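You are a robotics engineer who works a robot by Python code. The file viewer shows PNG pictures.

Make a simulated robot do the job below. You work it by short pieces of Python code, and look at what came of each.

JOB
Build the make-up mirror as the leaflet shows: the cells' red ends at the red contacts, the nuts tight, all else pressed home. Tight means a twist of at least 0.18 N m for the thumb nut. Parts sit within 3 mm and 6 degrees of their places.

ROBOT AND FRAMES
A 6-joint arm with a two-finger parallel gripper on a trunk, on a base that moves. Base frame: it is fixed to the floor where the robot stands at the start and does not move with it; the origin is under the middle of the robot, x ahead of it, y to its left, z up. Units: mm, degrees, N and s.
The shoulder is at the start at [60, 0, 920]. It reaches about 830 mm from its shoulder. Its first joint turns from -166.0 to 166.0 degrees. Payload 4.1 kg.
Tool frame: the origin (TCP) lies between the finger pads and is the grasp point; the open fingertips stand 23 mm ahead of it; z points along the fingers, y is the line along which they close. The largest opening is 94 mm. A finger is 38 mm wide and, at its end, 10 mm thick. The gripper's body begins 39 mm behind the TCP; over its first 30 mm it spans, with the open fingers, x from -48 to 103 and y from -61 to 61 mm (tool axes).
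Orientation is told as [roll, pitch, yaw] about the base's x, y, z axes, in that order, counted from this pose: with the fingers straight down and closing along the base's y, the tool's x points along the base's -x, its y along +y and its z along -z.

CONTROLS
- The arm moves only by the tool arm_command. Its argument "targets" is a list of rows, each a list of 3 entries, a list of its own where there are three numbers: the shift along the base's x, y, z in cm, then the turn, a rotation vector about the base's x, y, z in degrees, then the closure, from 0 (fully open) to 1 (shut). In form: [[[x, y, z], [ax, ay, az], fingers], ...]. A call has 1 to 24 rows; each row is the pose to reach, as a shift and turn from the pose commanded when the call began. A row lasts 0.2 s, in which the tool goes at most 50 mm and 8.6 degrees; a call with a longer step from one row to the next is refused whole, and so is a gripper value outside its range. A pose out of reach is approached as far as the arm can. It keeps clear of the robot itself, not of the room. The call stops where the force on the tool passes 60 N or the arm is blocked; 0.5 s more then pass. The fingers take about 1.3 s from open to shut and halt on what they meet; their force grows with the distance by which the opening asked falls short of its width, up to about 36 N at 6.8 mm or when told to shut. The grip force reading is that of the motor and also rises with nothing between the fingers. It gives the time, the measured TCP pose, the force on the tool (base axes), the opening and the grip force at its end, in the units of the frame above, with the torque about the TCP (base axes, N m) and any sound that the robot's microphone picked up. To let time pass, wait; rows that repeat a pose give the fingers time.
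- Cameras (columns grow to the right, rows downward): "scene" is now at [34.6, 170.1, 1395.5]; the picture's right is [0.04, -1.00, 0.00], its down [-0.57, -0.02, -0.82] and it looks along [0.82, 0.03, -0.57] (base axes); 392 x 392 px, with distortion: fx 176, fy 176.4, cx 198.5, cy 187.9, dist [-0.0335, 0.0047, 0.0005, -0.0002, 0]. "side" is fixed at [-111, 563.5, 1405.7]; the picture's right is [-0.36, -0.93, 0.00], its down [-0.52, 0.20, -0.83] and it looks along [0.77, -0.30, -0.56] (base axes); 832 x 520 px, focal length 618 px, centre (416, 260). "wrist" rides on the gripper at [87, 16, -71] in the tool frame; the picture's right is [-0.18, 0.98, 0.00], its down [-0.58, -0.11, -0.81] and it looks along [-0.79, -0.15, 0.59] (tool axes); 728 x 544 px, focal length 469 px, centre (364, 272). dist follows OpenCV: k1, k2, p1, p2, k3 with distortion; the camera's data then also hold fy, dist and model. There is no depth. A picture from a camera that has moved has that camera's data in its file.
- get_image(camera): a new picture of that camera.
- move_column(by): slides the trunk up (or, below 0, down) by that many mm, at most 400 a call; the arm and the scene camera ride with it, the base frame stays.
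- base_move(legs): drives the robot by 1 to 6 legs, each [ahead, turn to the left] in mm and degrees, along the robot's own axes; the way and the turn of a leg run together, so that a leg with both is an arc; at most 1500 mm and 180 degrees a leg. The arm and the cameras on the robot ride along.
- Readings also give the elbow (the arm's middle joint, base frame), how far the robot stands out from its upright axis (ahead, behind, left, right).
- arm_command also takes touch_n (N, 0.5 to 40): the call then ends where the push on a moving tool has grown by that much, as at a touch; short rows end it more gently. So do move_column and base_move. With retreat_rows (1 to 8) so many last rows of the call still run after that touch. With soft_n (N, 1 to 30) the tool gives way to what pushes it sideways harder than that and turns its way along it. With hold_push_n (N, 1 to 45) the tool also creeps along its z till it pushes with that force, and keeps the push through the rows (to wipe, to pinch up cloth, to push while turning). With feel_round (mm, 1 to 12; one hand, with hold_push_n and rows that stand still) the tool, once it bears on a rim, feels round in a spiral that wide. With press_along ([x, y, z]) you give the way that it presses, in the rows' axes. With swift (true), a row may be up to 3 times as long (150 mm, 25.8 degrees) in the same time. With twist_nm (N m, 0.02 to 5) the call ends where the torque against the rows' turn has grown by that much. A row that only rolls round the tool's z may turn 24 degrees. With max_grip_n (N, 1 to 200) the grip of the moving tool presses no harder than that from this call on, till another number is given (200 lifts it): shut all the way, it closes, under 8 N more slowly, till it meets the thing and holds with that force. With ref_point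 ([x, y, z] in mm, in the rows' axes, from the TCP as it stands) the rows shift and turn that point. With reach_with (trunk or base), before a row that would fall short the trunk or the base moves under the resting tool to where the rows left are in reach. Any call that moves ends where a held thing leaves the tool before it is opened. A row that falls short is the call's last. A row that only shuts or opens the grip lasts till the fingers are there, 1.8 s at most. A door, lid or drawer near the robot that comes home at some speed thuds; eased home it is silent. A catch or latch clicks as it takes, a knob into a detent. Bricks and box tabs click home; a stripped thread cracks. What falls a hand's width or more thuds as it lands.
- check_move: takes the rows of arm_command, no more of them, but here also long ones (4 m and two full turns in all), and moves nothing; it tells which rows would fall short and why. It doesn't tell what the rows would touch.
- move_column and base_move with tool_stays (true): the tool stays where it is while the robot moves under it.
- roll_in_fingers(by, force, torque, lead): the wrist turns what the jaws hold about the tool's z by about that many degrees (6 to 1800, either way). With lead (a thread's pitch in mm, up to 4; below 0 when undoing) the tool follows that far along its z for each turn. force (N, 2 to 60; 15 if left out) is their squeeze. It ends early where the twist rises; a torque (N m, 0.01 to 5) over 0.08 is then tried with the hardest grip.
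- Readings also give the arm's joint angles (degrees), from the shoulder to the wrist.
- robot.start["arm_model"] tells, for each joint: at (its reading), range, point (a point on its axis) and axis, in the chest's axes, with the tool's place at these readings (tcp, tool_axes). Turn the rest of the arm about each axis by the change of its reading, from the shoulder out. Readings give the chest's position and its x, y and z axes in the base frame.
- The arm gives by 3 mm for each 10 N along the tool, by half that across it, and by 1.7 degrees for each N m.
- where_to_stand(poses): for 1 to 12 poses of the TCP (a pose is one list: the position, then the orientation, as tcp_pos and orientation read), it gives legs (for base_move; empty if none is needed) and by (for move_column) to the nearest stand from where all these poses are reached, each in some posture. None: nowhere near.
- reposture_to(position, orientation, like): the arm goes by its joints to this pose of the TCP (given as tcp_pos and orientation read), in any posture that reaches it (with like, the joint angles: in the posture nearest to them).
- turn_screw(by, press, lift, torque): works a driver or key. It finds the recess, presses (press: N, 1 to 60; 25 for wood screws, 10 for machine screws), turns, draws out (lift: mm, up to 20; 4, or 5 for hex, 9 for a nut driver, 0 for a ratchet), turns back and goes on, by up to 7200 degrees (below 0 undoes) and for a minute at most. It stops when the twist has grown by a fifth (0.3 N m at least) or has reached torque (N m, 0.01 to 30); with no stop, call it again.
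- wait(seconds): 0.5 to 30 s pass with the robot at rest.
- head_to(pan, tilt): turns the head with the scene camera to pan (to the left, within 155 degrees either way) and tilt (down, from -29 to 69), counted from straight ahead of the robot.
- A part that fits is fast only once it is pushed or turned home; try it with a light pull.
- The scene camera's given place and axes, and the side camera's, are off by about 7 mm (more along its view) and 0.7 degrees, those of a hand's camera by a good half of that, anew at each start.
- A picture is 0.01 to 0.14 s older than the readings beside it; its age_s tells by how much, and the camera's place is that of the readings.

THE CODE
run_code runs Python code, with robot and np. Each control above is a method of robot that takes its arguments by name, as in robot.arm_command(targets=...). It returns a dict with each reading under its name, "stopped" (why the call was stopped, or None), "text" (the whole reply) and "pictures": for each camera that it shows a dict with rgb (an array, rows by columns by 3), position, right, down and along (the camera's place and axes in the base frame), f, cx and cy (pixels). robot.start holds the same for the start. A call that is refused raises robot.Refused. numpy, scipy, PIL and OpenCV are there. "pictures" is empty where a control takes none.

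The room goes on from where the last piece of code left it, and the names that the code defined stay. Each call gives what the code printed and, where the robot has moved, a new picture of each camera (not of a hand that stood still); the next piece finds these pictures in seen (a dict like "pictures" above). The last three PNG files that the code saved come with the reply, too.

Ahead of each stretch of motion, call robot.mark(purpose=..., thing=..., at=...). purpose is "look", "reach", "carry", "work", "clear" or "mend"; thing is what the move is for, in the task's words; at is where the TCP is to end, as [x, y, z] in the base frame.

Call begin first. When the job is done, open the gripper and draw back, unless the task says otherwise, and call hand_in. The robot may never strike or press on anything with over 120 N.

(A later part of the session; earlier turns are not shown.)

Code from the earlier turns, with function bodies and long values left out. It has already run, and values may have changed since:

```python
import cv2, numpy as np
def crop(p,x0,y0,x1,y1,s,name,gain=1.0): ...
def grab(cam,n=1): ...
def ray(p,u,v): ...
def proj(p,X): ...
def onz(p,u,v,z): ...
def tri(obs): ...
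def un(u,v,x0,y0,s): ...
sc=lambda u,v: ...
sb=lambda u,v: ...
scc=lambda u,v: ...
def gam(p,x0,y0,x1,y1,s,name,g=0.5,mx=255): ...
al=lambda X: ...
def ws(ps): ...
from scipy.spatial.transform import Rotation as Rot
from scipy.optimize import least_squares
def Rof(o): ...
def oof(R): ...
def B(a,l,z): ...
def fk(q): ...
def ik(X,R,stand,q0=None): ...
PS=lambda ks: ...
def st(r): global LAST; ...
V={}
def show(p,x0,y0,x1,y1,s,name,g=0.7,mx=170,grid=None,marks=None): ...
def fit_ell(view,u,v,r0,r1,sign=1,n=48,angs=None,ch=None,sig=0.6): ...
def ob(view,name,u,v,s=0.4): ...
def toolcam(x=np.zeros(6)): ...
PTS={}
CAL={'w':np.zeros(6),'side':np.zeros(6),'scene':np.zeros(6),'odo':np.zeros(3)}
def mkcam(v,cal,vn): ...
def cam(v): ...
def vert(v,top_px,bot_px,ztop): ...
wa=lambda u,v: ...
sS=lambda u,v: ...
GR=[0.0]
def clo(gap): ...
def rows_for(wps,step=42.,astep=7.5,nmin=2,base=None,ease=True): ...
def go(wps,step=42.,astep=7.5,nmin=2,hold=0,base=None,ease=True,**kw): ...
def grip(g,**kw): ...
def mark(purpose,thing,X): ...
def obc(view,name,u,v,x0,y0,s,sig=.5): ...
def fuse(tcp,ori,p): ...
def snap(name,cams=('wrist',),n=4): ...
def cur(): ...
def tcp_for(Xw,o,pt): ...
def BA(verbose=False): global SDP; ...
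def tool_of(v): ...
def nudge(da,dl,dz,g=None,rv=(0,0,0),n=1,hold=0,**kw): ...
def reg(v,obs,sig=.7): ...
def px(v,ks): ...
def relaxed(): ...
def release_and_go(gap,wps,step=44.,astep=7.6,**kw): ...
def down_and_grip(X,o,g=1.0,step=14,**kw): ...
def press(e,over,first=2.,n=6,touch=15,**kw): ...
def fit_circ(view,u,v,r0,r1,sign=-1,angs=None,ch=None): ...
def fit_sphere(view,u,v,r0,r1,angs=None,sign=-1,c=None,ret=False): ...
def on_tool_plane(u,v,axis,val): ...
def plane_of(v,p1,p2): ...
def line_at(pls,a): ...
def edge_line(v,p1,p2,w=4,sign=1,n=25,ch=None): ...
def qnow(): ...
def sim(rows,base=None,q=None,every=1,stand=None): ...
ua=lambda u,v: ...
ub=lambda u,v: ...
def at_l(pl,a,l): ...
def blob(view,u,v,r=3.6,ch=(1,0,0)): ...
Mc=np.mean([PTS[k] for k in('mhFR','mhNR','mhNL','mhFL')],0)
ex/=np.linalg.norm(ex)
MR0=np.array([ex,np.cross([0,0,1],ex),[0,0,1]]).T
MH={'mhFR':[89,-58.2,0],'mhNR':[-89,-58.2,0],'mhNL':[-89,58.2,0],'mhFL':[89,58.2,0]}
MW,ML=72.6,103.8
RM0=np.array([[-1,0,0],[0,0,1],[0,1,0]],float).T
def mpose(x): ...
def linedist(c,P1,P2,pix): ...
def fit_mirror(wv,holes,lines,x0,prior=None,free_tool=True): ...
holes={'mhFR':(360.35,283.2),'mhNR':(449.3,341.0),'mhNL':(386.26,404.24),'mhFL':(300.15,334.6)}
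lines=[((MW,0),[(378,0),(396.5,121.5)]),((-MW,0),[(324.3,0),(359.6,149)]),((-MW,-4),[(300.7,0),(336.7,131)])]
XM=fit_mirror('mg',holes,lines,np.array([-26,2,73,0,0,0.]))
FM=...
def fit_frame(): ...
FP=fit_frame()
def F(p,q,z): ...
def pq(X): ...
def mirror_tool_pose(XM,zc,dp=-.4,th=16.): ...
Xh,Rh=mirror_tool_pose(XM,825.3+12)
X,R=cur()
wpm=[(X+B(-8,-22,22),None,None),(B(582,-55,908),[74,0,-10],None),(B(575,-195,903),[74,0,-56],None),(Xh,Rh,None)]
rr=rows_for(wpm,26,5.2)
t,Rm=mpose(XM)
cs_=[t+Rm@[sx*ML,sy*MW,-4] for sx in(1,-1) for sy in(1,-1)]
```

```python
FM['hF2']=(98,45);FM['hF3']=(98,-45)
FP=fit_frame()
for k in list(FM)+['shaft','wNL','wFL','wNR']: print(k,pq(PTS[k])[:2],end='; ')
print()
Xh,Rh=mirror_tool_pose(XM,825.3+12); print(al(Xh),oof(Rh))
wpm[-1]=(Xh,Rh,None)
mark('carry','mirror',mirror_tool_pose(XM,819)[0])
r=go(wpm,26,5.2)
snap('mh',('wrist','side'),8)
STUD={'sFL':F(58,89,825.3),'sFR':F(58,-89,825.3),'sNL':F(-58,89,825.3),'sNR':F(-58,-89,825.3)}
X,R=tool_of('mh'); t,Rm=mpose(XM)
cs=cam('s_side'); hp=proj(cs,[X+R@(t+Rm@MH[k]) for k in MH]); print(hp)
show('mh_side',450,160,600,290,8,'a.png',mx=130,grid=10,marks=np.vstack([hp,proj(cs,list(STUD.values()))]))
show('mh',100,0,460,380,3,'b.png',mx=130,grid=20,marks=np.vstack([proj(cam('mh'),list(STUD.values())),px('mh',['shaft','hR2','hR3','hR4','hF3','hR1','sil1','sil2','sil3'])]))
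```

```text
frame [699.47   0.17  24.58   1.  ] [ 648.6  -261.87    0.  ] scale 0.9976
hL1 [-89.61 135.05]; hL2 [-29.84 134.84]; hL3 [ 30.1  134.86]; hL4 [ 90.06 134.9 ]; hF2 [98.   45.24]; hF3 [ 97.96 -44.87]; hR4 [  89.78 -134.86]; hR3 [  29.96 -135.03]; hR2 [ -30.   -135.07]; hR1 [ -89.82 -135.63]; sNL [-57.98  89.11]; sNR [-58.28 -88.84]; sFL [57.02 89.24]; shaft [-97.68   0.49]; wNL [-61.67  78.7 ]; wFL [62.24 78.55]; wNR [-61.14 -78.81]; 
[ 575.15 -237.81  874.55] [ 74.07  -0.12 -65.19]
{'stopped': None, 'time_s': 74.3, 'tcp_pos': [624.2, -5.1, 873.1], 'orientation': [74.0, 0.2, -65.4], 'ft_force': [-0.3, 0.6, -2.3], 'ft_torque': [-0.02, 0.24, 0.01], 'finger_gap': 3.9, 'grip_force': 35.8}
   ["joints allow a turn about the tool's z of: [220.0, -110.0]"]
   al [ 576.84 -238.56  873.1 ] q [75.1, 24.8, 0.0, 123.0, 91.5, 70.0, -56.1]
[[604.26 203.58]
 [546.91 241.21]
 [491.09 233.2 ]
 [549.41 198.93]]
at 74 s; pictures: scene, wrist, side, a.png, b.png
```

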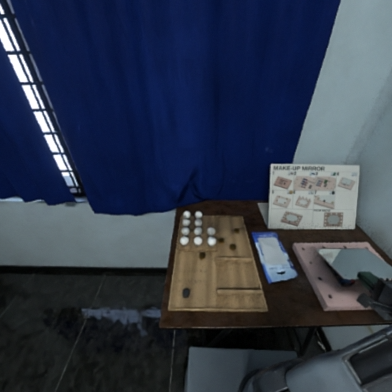

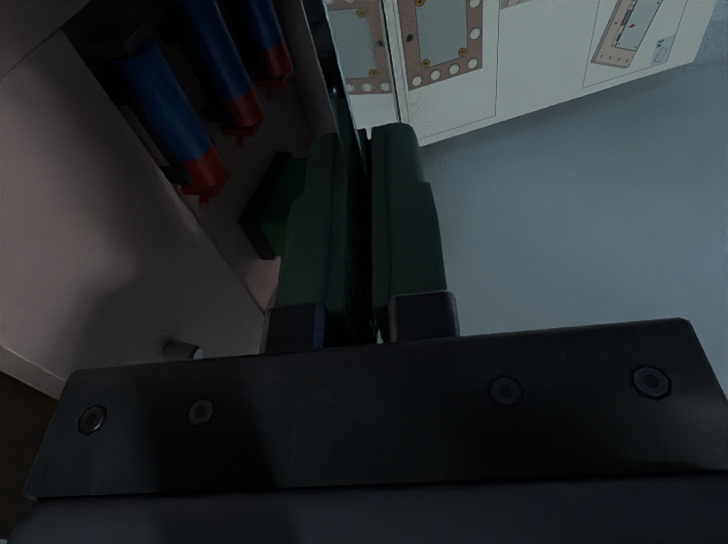

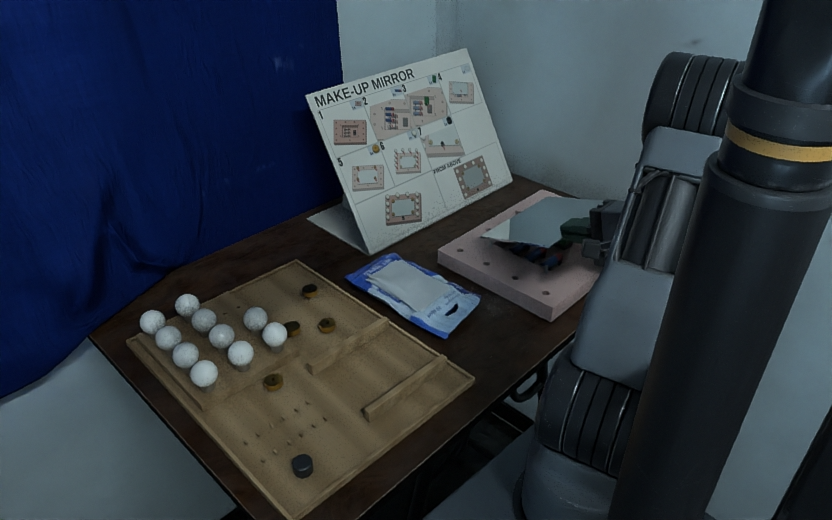

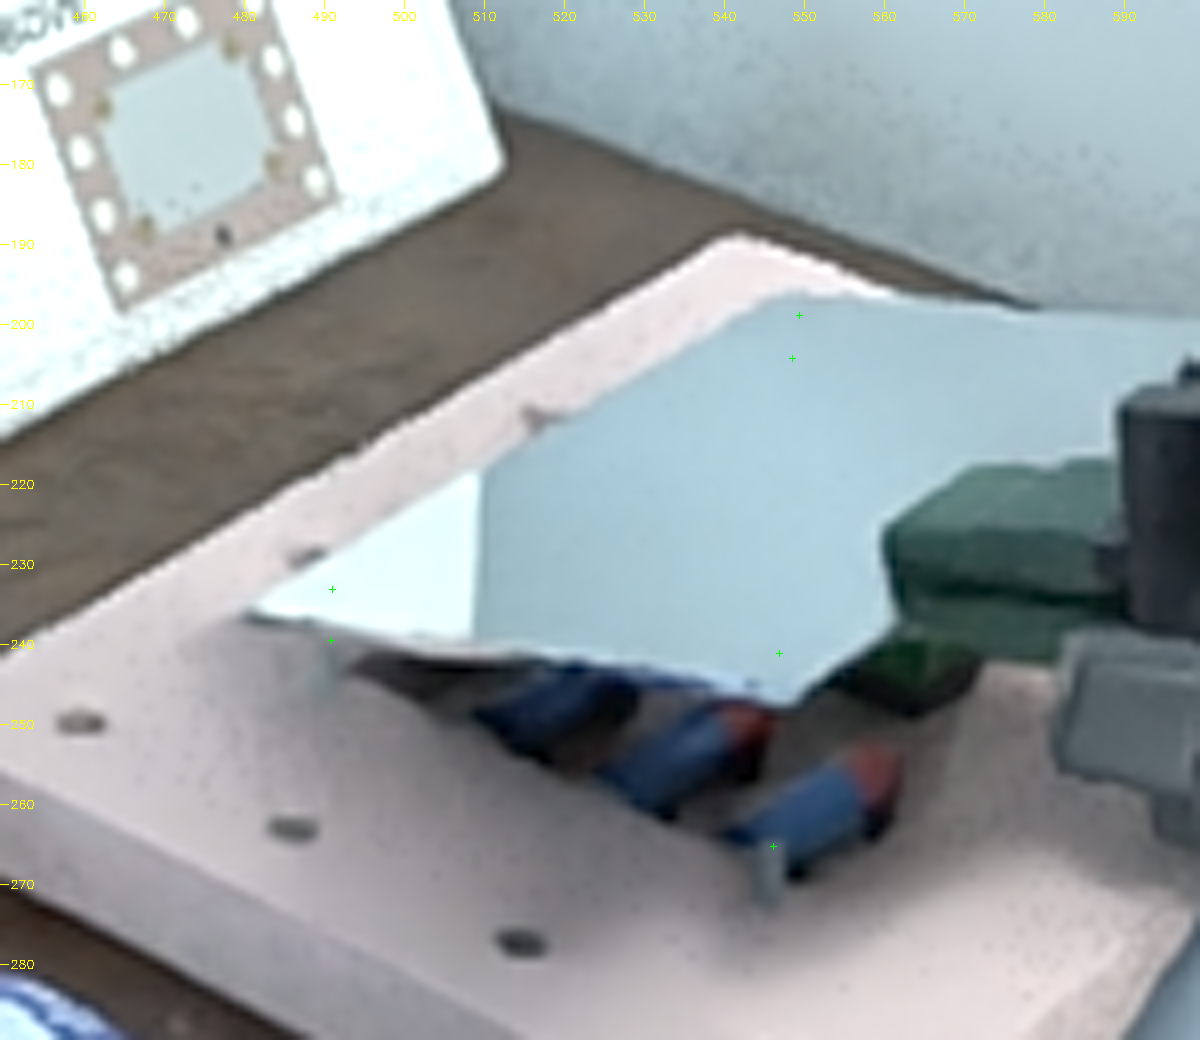

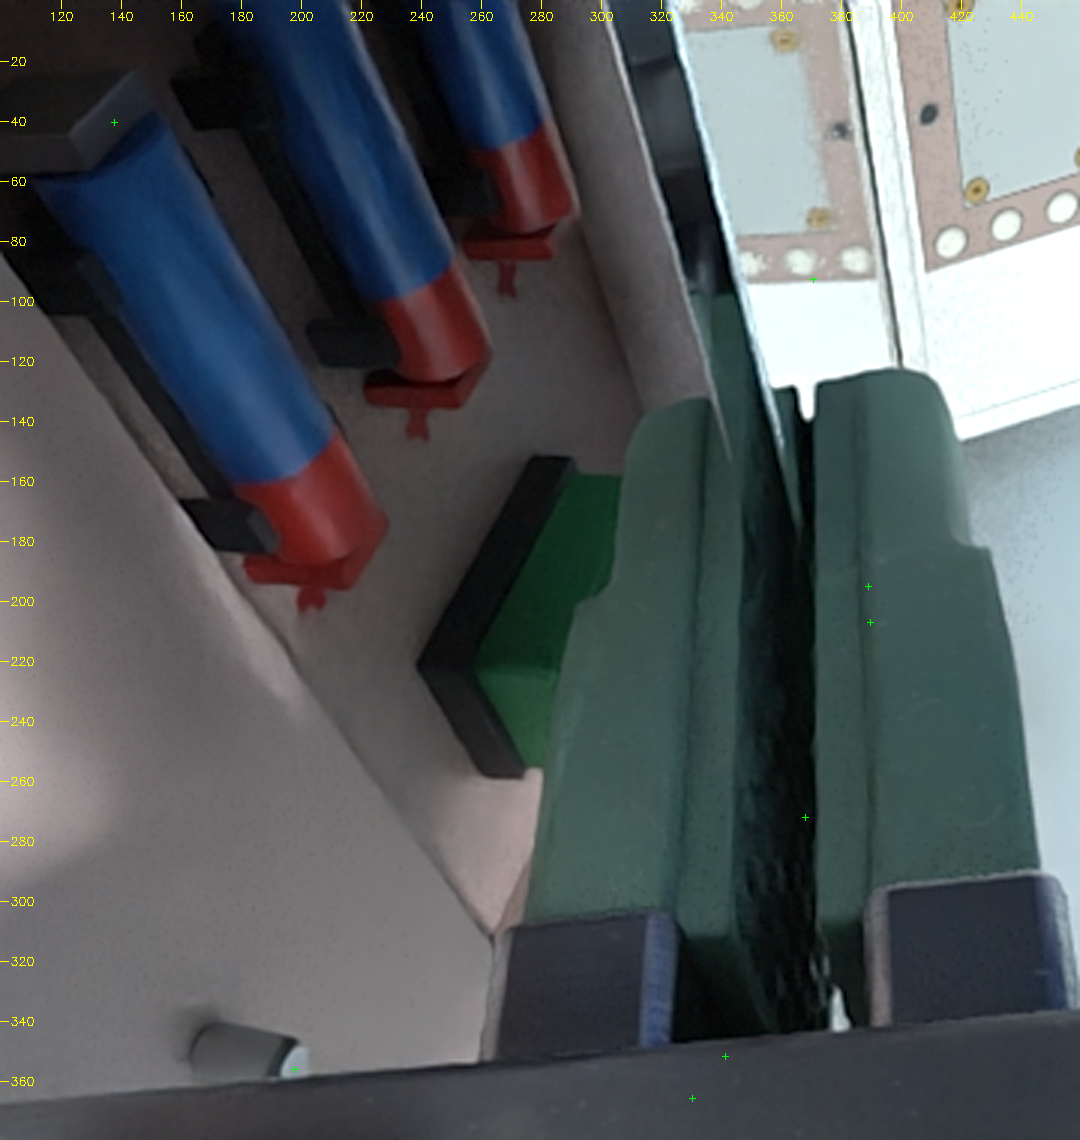

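```python
print(px('mh',['sil1','shaft','wNL','plus2','plus3','red1','skL']))
show('mh',0,0,300,380,3,'a.png',mx=70,g=.6,grid=20,marks=px('mh',['sil1','shaft','wNL','plus2','plus3','red1','skL']))
for a,b,sg in(((380,2),(394.5,118),0),((324.5,2),(360,150),0),((302.5,2),(337,130),0)): print(edge_line('mh',a,b,2.5,sign=sg))
X,R=tool_of('mh'); W=lambda p:X+R@(t+Rm@np.array(p,float))
cor=[W([sx*ML,sy*MW,z]) for sx in(1,-1) for sy in(1,-1) for z in(0,-4)]
show('mh_side',470,185,570,260,12,'b.png',mx=130,grid=10,marks=proj(cs,cor))
for k in MH: print(k,pq(W(np.array(MH[k])-[0,0,2])))
```

```text
[[137.82  40.29]
 [197.55 356.07]
 [ 62.11  29.89]
 [239.38 141.71]
 [268.91  94.56]
 [221.92 184.22]
 [251.27 222.93]]
(array([381.01,   1.87]), array([397.28, 117.65]))
(array([322.56,   2.47]), array([359.15, 150.2 ]))
(array([302.23,   2.07]), array([338.56, 129.58]))
mhFR [-54.44 -89.7  866.96]
mhNR [-53.7   88.73 868.08]
mhNL [ 58.42  88.47 835.82]
mhFL [ 57.67 -89.96 834.7 ]
at 74 s; pictures: a.png, b.png
```

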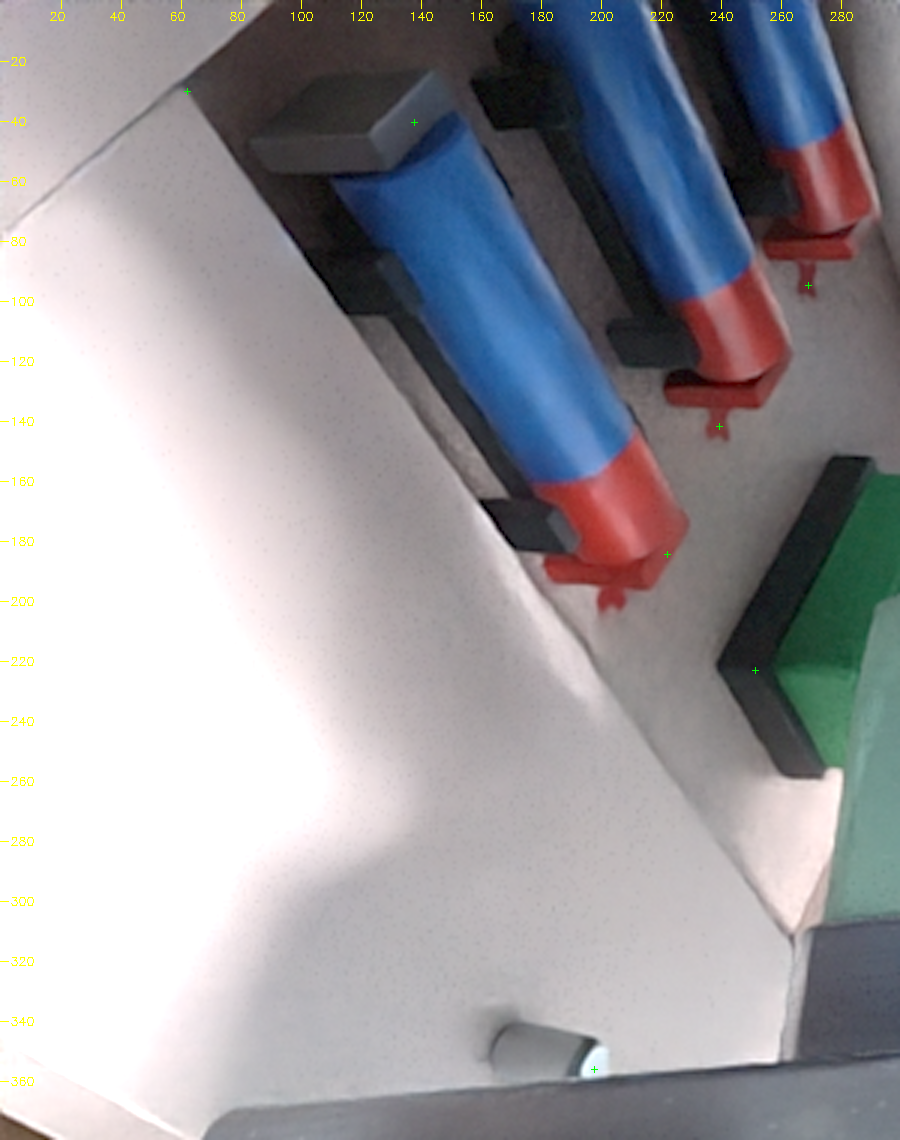

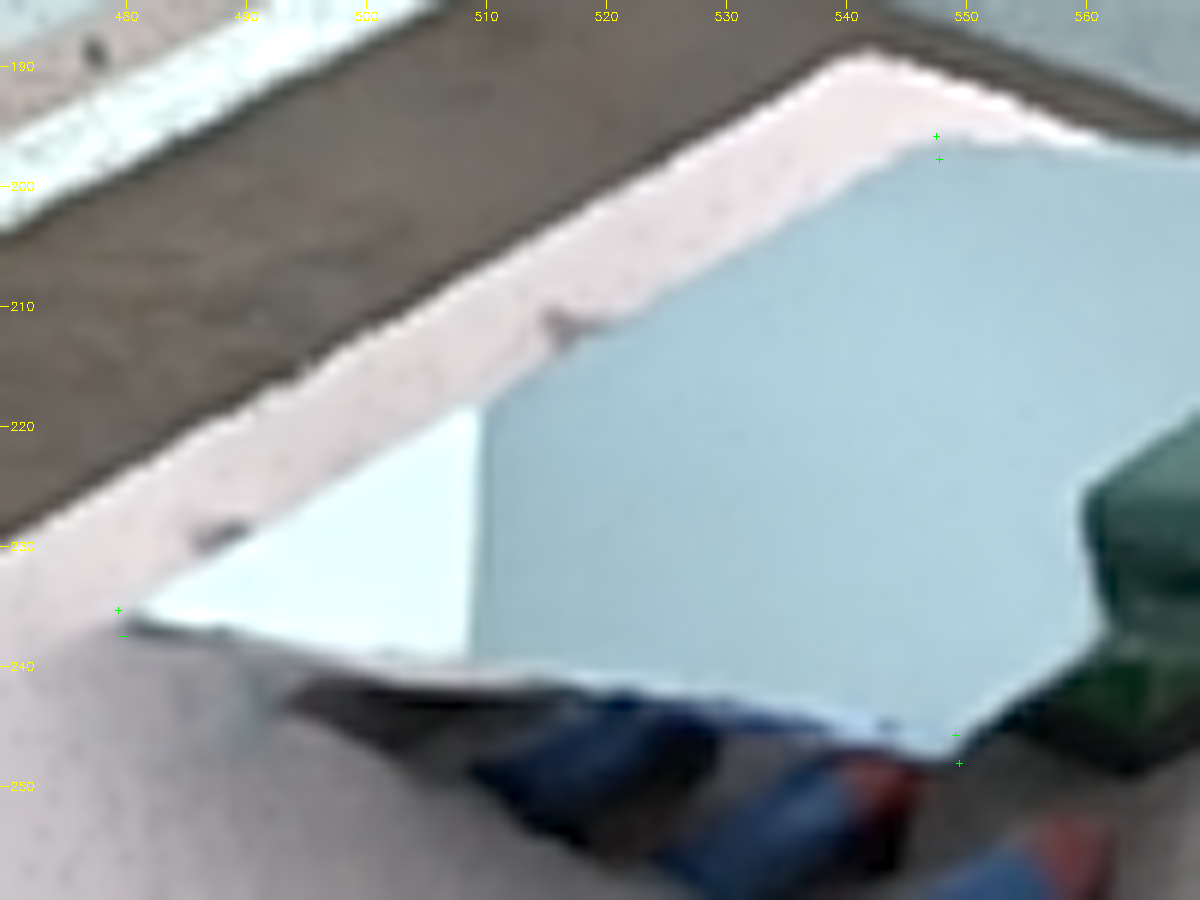

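```python
reg('mh',[('sil1',(137.3,40)),('shaft',(197.8,353.5)),('wNL',(61.5,28.5)),('plus2',(239,141.3)),('plus3',(268.7,92.7))],.9)
def holes_now(v=None):
    X,R=tool_of(v) if v else cur()
    return {k:pq(X+R@(t+Rm@(np.array(MH[k])-[0,0,2]))).round(2).tolist() for k in('mhNL','mhFL')}
print(holes_now('mh'))
X1,R1=mirror_tool_pose(XM,830.3)
r=go([(X1,R1,None)],step=3,nmin=3)
snap('mh2',('wrist','side'),6)
print(holes_now('mh2'))
ks=['sil1','shaft','wNL','plus2','plus3']; print(px('mh2',ks))
show('mh2',0,0,300,380,3,'a.png',mx=70,g=.6,grid=20,marks=px('mh2',ks))
```

```text
reg mh [-0.36 -0.27  0.32  0.01  0.   -0.02] res [[0.2, -0.8], [-0.6, 0.9], [0.4, -0.0], [0.1, -0.5], [-0.1, 1.1]]
{'mhNL': [58.0, 88.34, 836.15], 'mhFL': [57.2, -90.09, 835.01]}
{'stopped': None, 'time_s': 75.2, 'tcp_pos': [623.8, -5.2, 868.3], 'orientation': [73.7, -0.5, -64.9], 'ft_force': [0.8, -0.9, -3.3], 'ft_torque': [-0.02, 0.22, -0.01], 'finger_gap': 3.9, 'grip_force': 36.4}
   ["joints allow a turn about the tool's z of: [230.0, -110.0]"]
   al [ 576.43 -238.5   868.3 ] q [75.1, 25.5, 0.0, 122.9, 91.3, 70.0, -57.4]
{'mhNL': [57.09, 89.0, 830.31], 'mhFL': [58.02, -89.43, 831.3]}
[[152.34  34.71]
 [207.26 354.91]
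 [ 80.45  21.41]
 [247.79 139.91]
 [277.37  93.22]]
at 75 s; pictures: scene, wrist, side, a.png
```

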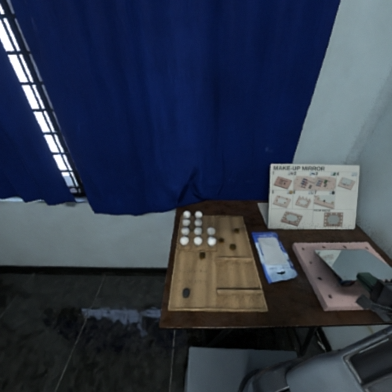

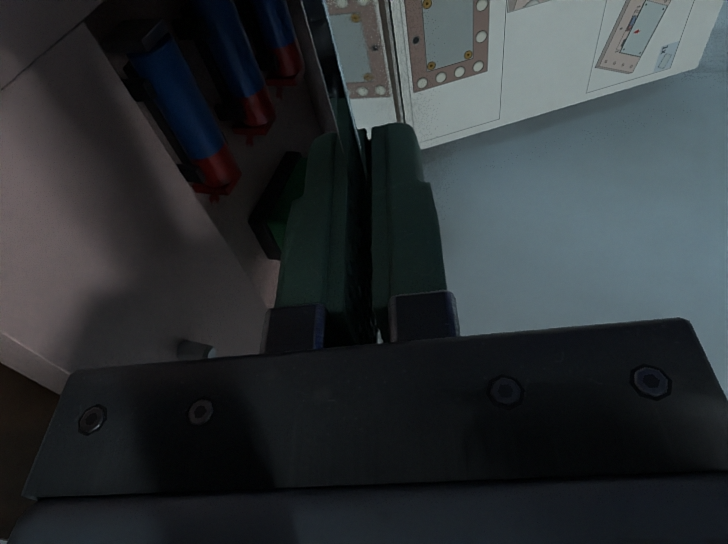

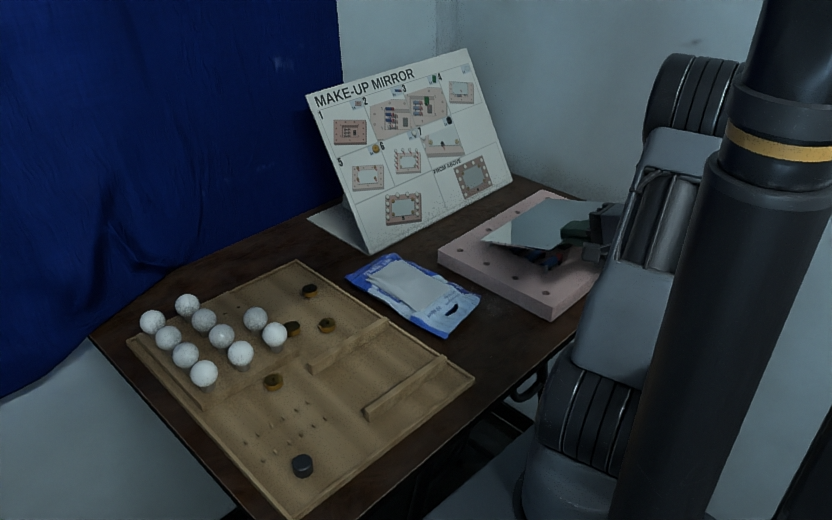

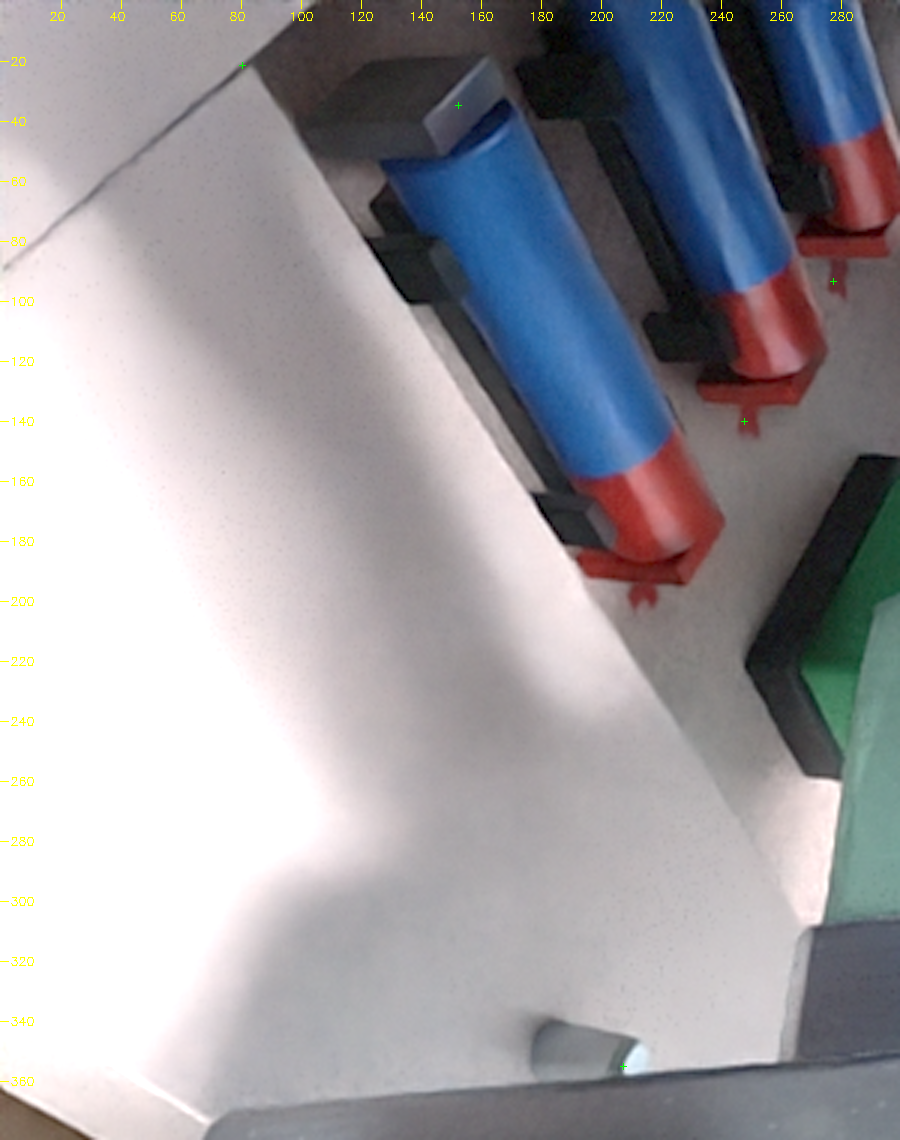

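```python
reg('mh2',[('sil1',(155,34.7)),('shaft',(211.5,353.3)),('wNL',(82.5,21)),('plus2',(249.5,140)),('plus3',(279,92))],.9)
h=holes_now('mh2'); print(h); hm=np.mean(list(h.values()),0)
d=F(57.7-hm[0],-hm[1],0)-F(0,0,0); e=al(d); e[2]=819.2-hm[2]; print(e)
r=press(e,0,first=1.5,n=6,touch=2.5)
snap('md',('wrist','side'),8)
print(holes_now('md'))
show('md_side',470,185,570,260,12,'a.png',mx=130,grid=10,marks=proj(cs,list(STUD.values())))
for a,b,sg in(((380,2),(394.5,118),0),((324.5,2),(360,150),0),((302.5,2),(337,130),0)): print(edge_line('md',a,b,2.5,sign=sg))
```

```text
reg mh2 [-0.42 -0.1  -0.52  0.02  0.01 -0.02] res [[-0.2, -0.5], [-1.8, 0.8], [1.3, -0.2], [-0.2, -0.5], [-0.2, 0.8]]
{'mhNL': [56.69, 89.04, 829.81], 'mhFL': [57.55, -89.38, 830.74]}
[  0.57   0.2  -11.07]
{'stopped': "stopped in row 7: the force on the tool changed by as much as was asked; the commanded pose now lies on the row's line, as far along as the tool got", 'time_s': 77.3, 'tcp_pos': [623.8, -5.4, 859.4], 'orientation': [73.7, -0.5, -64.9], 'ft_force': [0.1, -0.2, -3.5], 'ft_torque': [-0.05, 0.2, -0.01], 'finger_gap': 3.9, 'grip_force': 36.3}
   ["joints allow a turn about the tool's z of: [230.0, -110.0]"]
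   al [ 576.35 -238.69  859.4 ] q [75.0, 26.9, 0.0, 123.0, 91.9, 69.9, -59.0]
{'mhNL': [57.49, 88.75, 820.83], 'mhFL': [58.27, -89.68, 821.93]}
(array([379.94,   2.01]), array([392.  , 118.31]))
(array([322.57,   2.46]), array([359.2 , 150.19]))
(array([300.18,   2.62]), array([336.17, 130.22]))
at 77 s; pictures: scene, wrist, side, a.png
```

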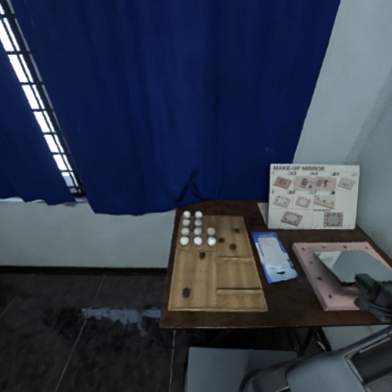

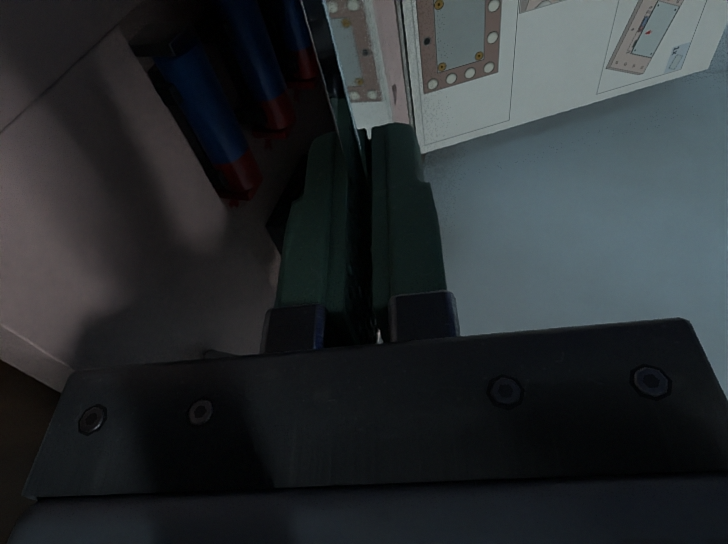

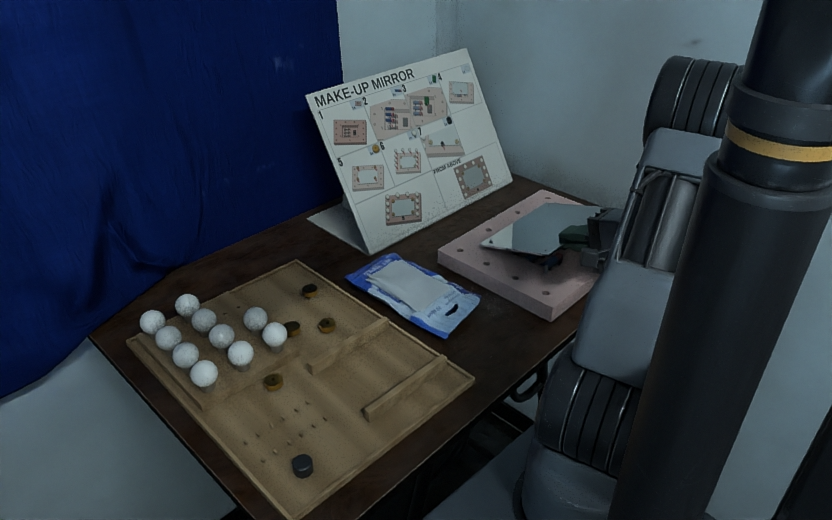

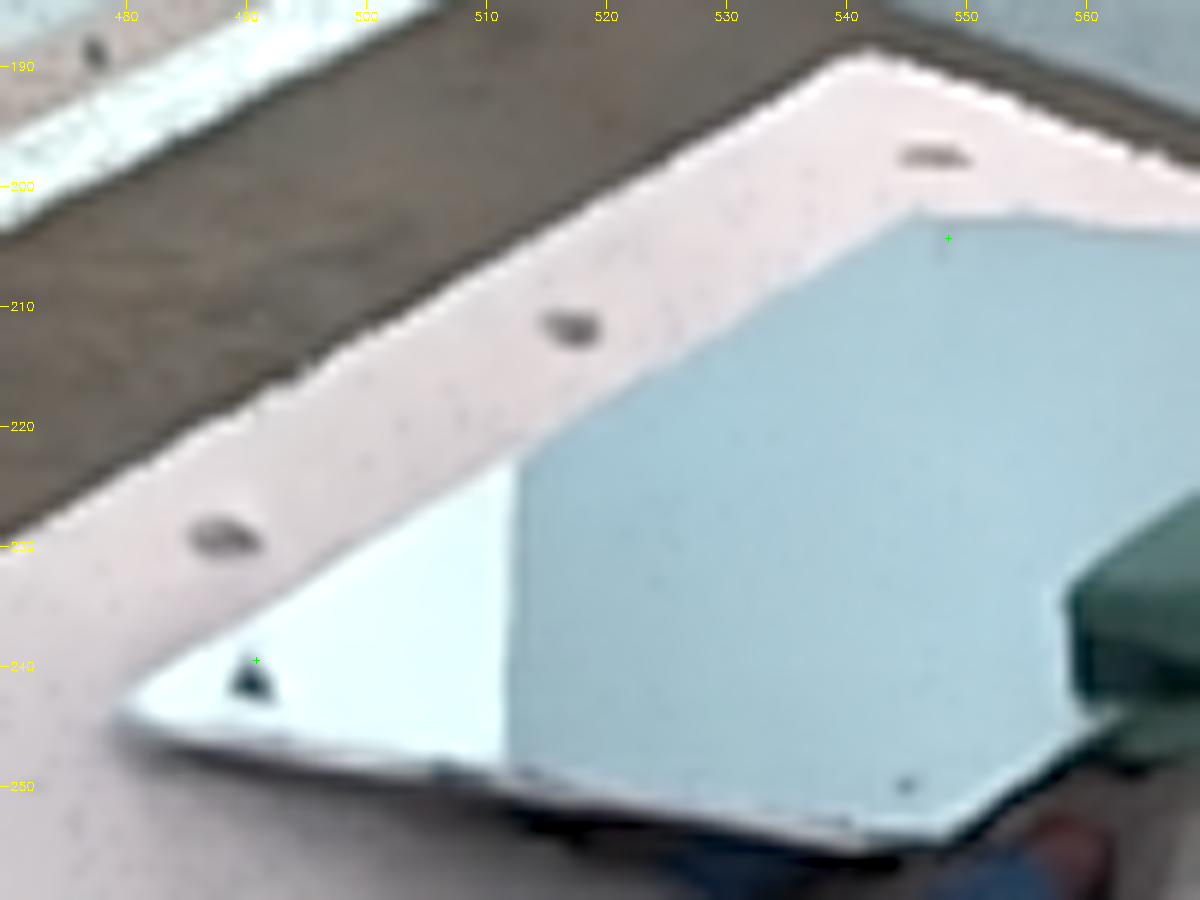

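```python
X,R=cur(); Tnow=X+R@[0,-2,23]; print('T',pq(Tnow))
Tq=pq(Tnow)[1]; th_=np.radians(16.3)
rows=[]; 
def row_for(Xn,g): return [((Xn-X)/10).tolist(),[0,0,0],g]
X1=X+[0,0,-3.5]
rows+=[row_for(X+[0,0,-2],1.0),row_for(X1,1.0),row_for(X1,clo(11))]
T1=pq(X1+R@[0,-5.5,23]); Tend=np.array([-55.0,Tq,822.2]); print(T1)
N=9
for i in range(1,N+1):
    s=i/N; g=11+s*(72-11); T=T1+(Tend-T1)*s; T[0]+=1.2*4*s*(1-s)
    Xn=F(*T)-R@[0,-g/2,23]; rows.append(row_for(Xn,clo(g)))
rows+=[rows[-1]]*2
for rw in rows: print(np.round(al(10*np.array(rw[0])),1),round(94*(1-rw[2]),1))
r=robot.arm_command(targets=rows); GR[0]=rows[-1][2]; st(r)
snap('mo',('wrist','side'),8)
X,R=cur(); print('T',pq(X+R@[0,-LAST['finger_gap']/2,23]))
show('mo_side',470,190,630,290,8,'a.png',mx=130,grid=10,marks=proj(cs,list(STUD.values())))
show('mo',0,0,420,380,2.6,'b.png',mx=90,g=.6,grid=20,marks=proj(cam('mo'),list(STUD.values())))
```

```text
T [-50.48  26.71 851.  ]
[-51.47  26.68 844.14]
[ 0.  0. -2.] 0.0
[ 0.   0.  -3.5] 0.0
[ 0.   0.  -3.5] 11.0
[ 1.   0.1 -2.7] 17.8
[ 1.9  0.2 -1.9] 24.6
[ 2.7  0.2 -1.1] 31.3
[ 3.4  0.3 -0.2] 38.1
[4.  0.4 0.6] 44.9
[4.4 0.4 1.4] 51.7
[4.7 0.5 2.2] 58.4
[4.9 0.5 3. ] 65.2
[5.  0.6 3.8] 72.0
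[5.  0.6 3.8] 72.0
[5.  0.6 3.8] 72.0
{'stopped': None, 'time_s': 80.4, 'tcp_pos': [627.8, -3.3, 862.3], 'orientation': [73.8, -0.2, -65.2], 'ft_force': [-0.4, 0.1, -1.4], 'ft_torque': [0.03, -0.02, -0.01], 'finger_gap': 71.7, 'grip_force': 0.5}
   ['mean force: [0.03, -0.04, -1.45]', "joints allow a turn about the tool's z of: [230.0, -110.0]"]
   al [ 580.85 -238.24  862.3 ] q [74.3, 26.4, 0.0, 123.1, 92.7, 69.6, -58.4]
T [-55.26  27.85 821.77]
at 80 s; pictures: scene, wrist, side, a.png, b.png
```

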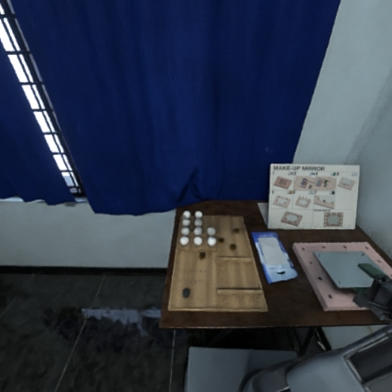

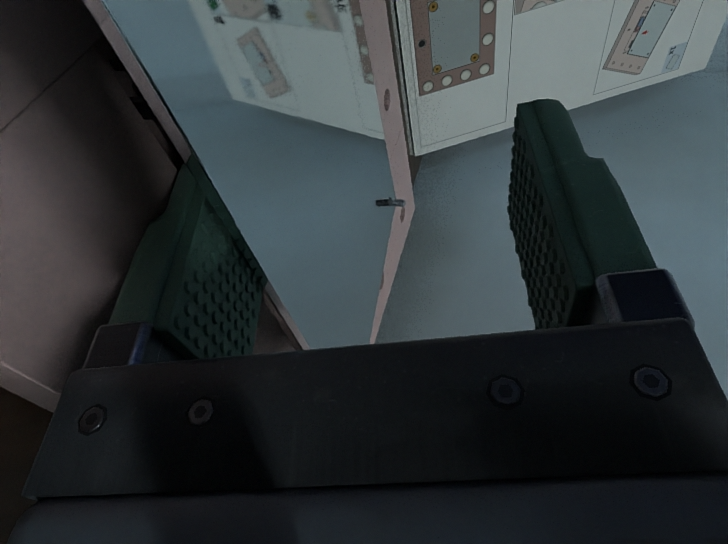

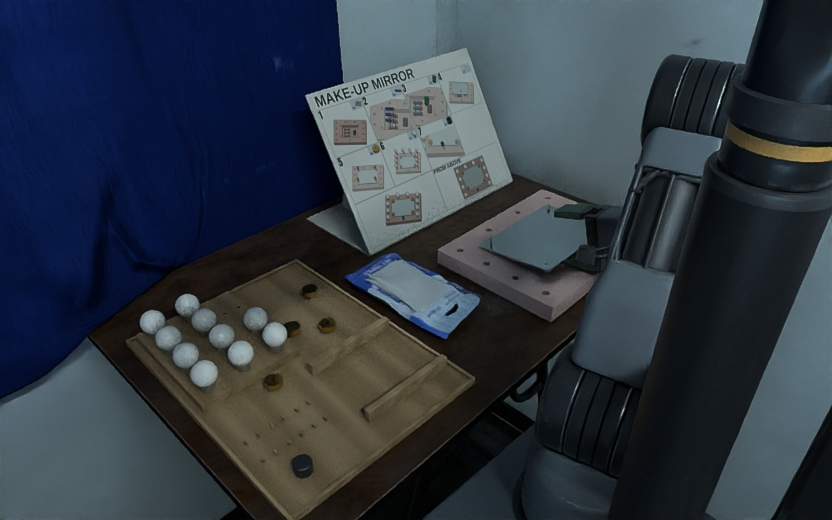

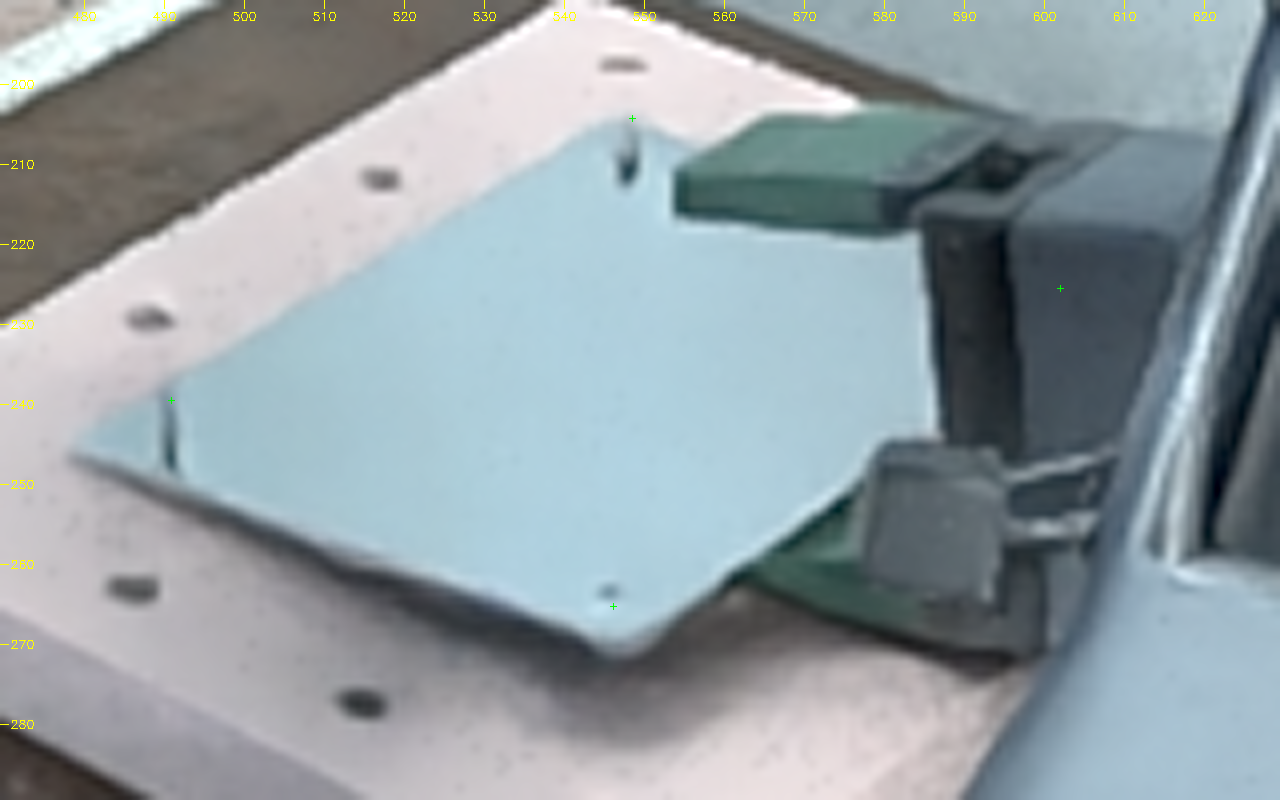

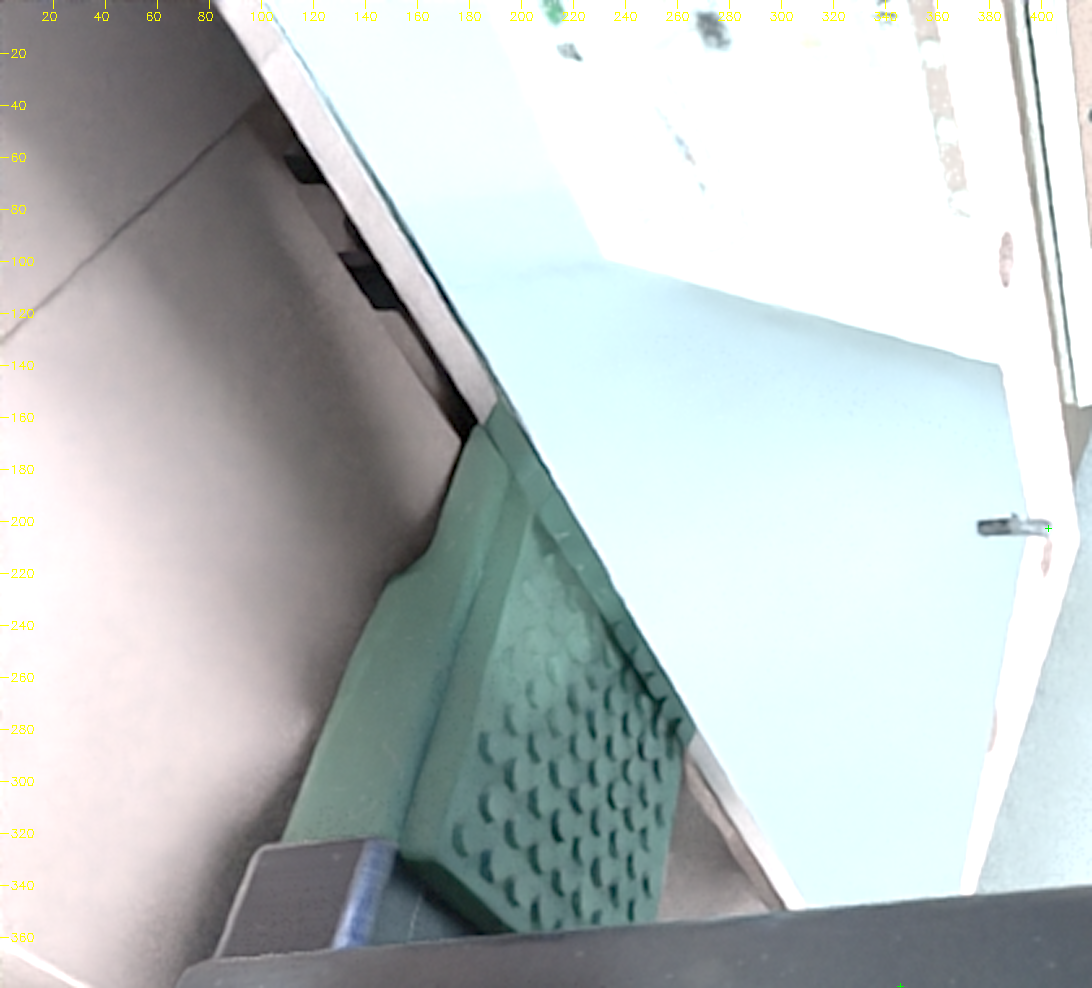

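```python
X,R=cur(); d=F(-27,0,0)-F(0,0,0)
mark('clear','mirror',X+d)
rows=[[((d*s+[0,0,1.2*s])/10).tolist(),[0,0,0],GR[0]] for s in np.linspace(.1,1,10)]
r=robot.arm_command(targets=rows,touch_n=7); st(r)
snap('mr',('wrist','side'),8)
show('mr_side',470,190,630,290,8,'a.png',mx=130,grid=10,marks=proj(cs,list(STUD.values())))
show('mr',0,0,460,380,2.6,'b.png',mx=130,g=.6,grid=20,marks=proj(cam('mr'),list(STUD.values())))
```

```text
{'stopped': None, 'time_s': 82.9, 'tcp_pos': [603.2, -12.9, 863.8], 'orientation': [73.8, -0.2, -65.2], 'ft_force': [0.9, -0.4, 0.5], 'ft_torque': [0.02, 0.01, -0.02], 'finger_gap': 71.4, 'grip_force': 0.1}
   ["joints allow a turn about the tool's z of: [230.0, -110.0]"]
   al [ 554.44 -237.92  863.8 ] q [78.4, 25.5, 0.0, 124.2, 89.3, 71.6, -58.6]
at 83 s; pictures: scene, wrist, side, a.png, b.png
```

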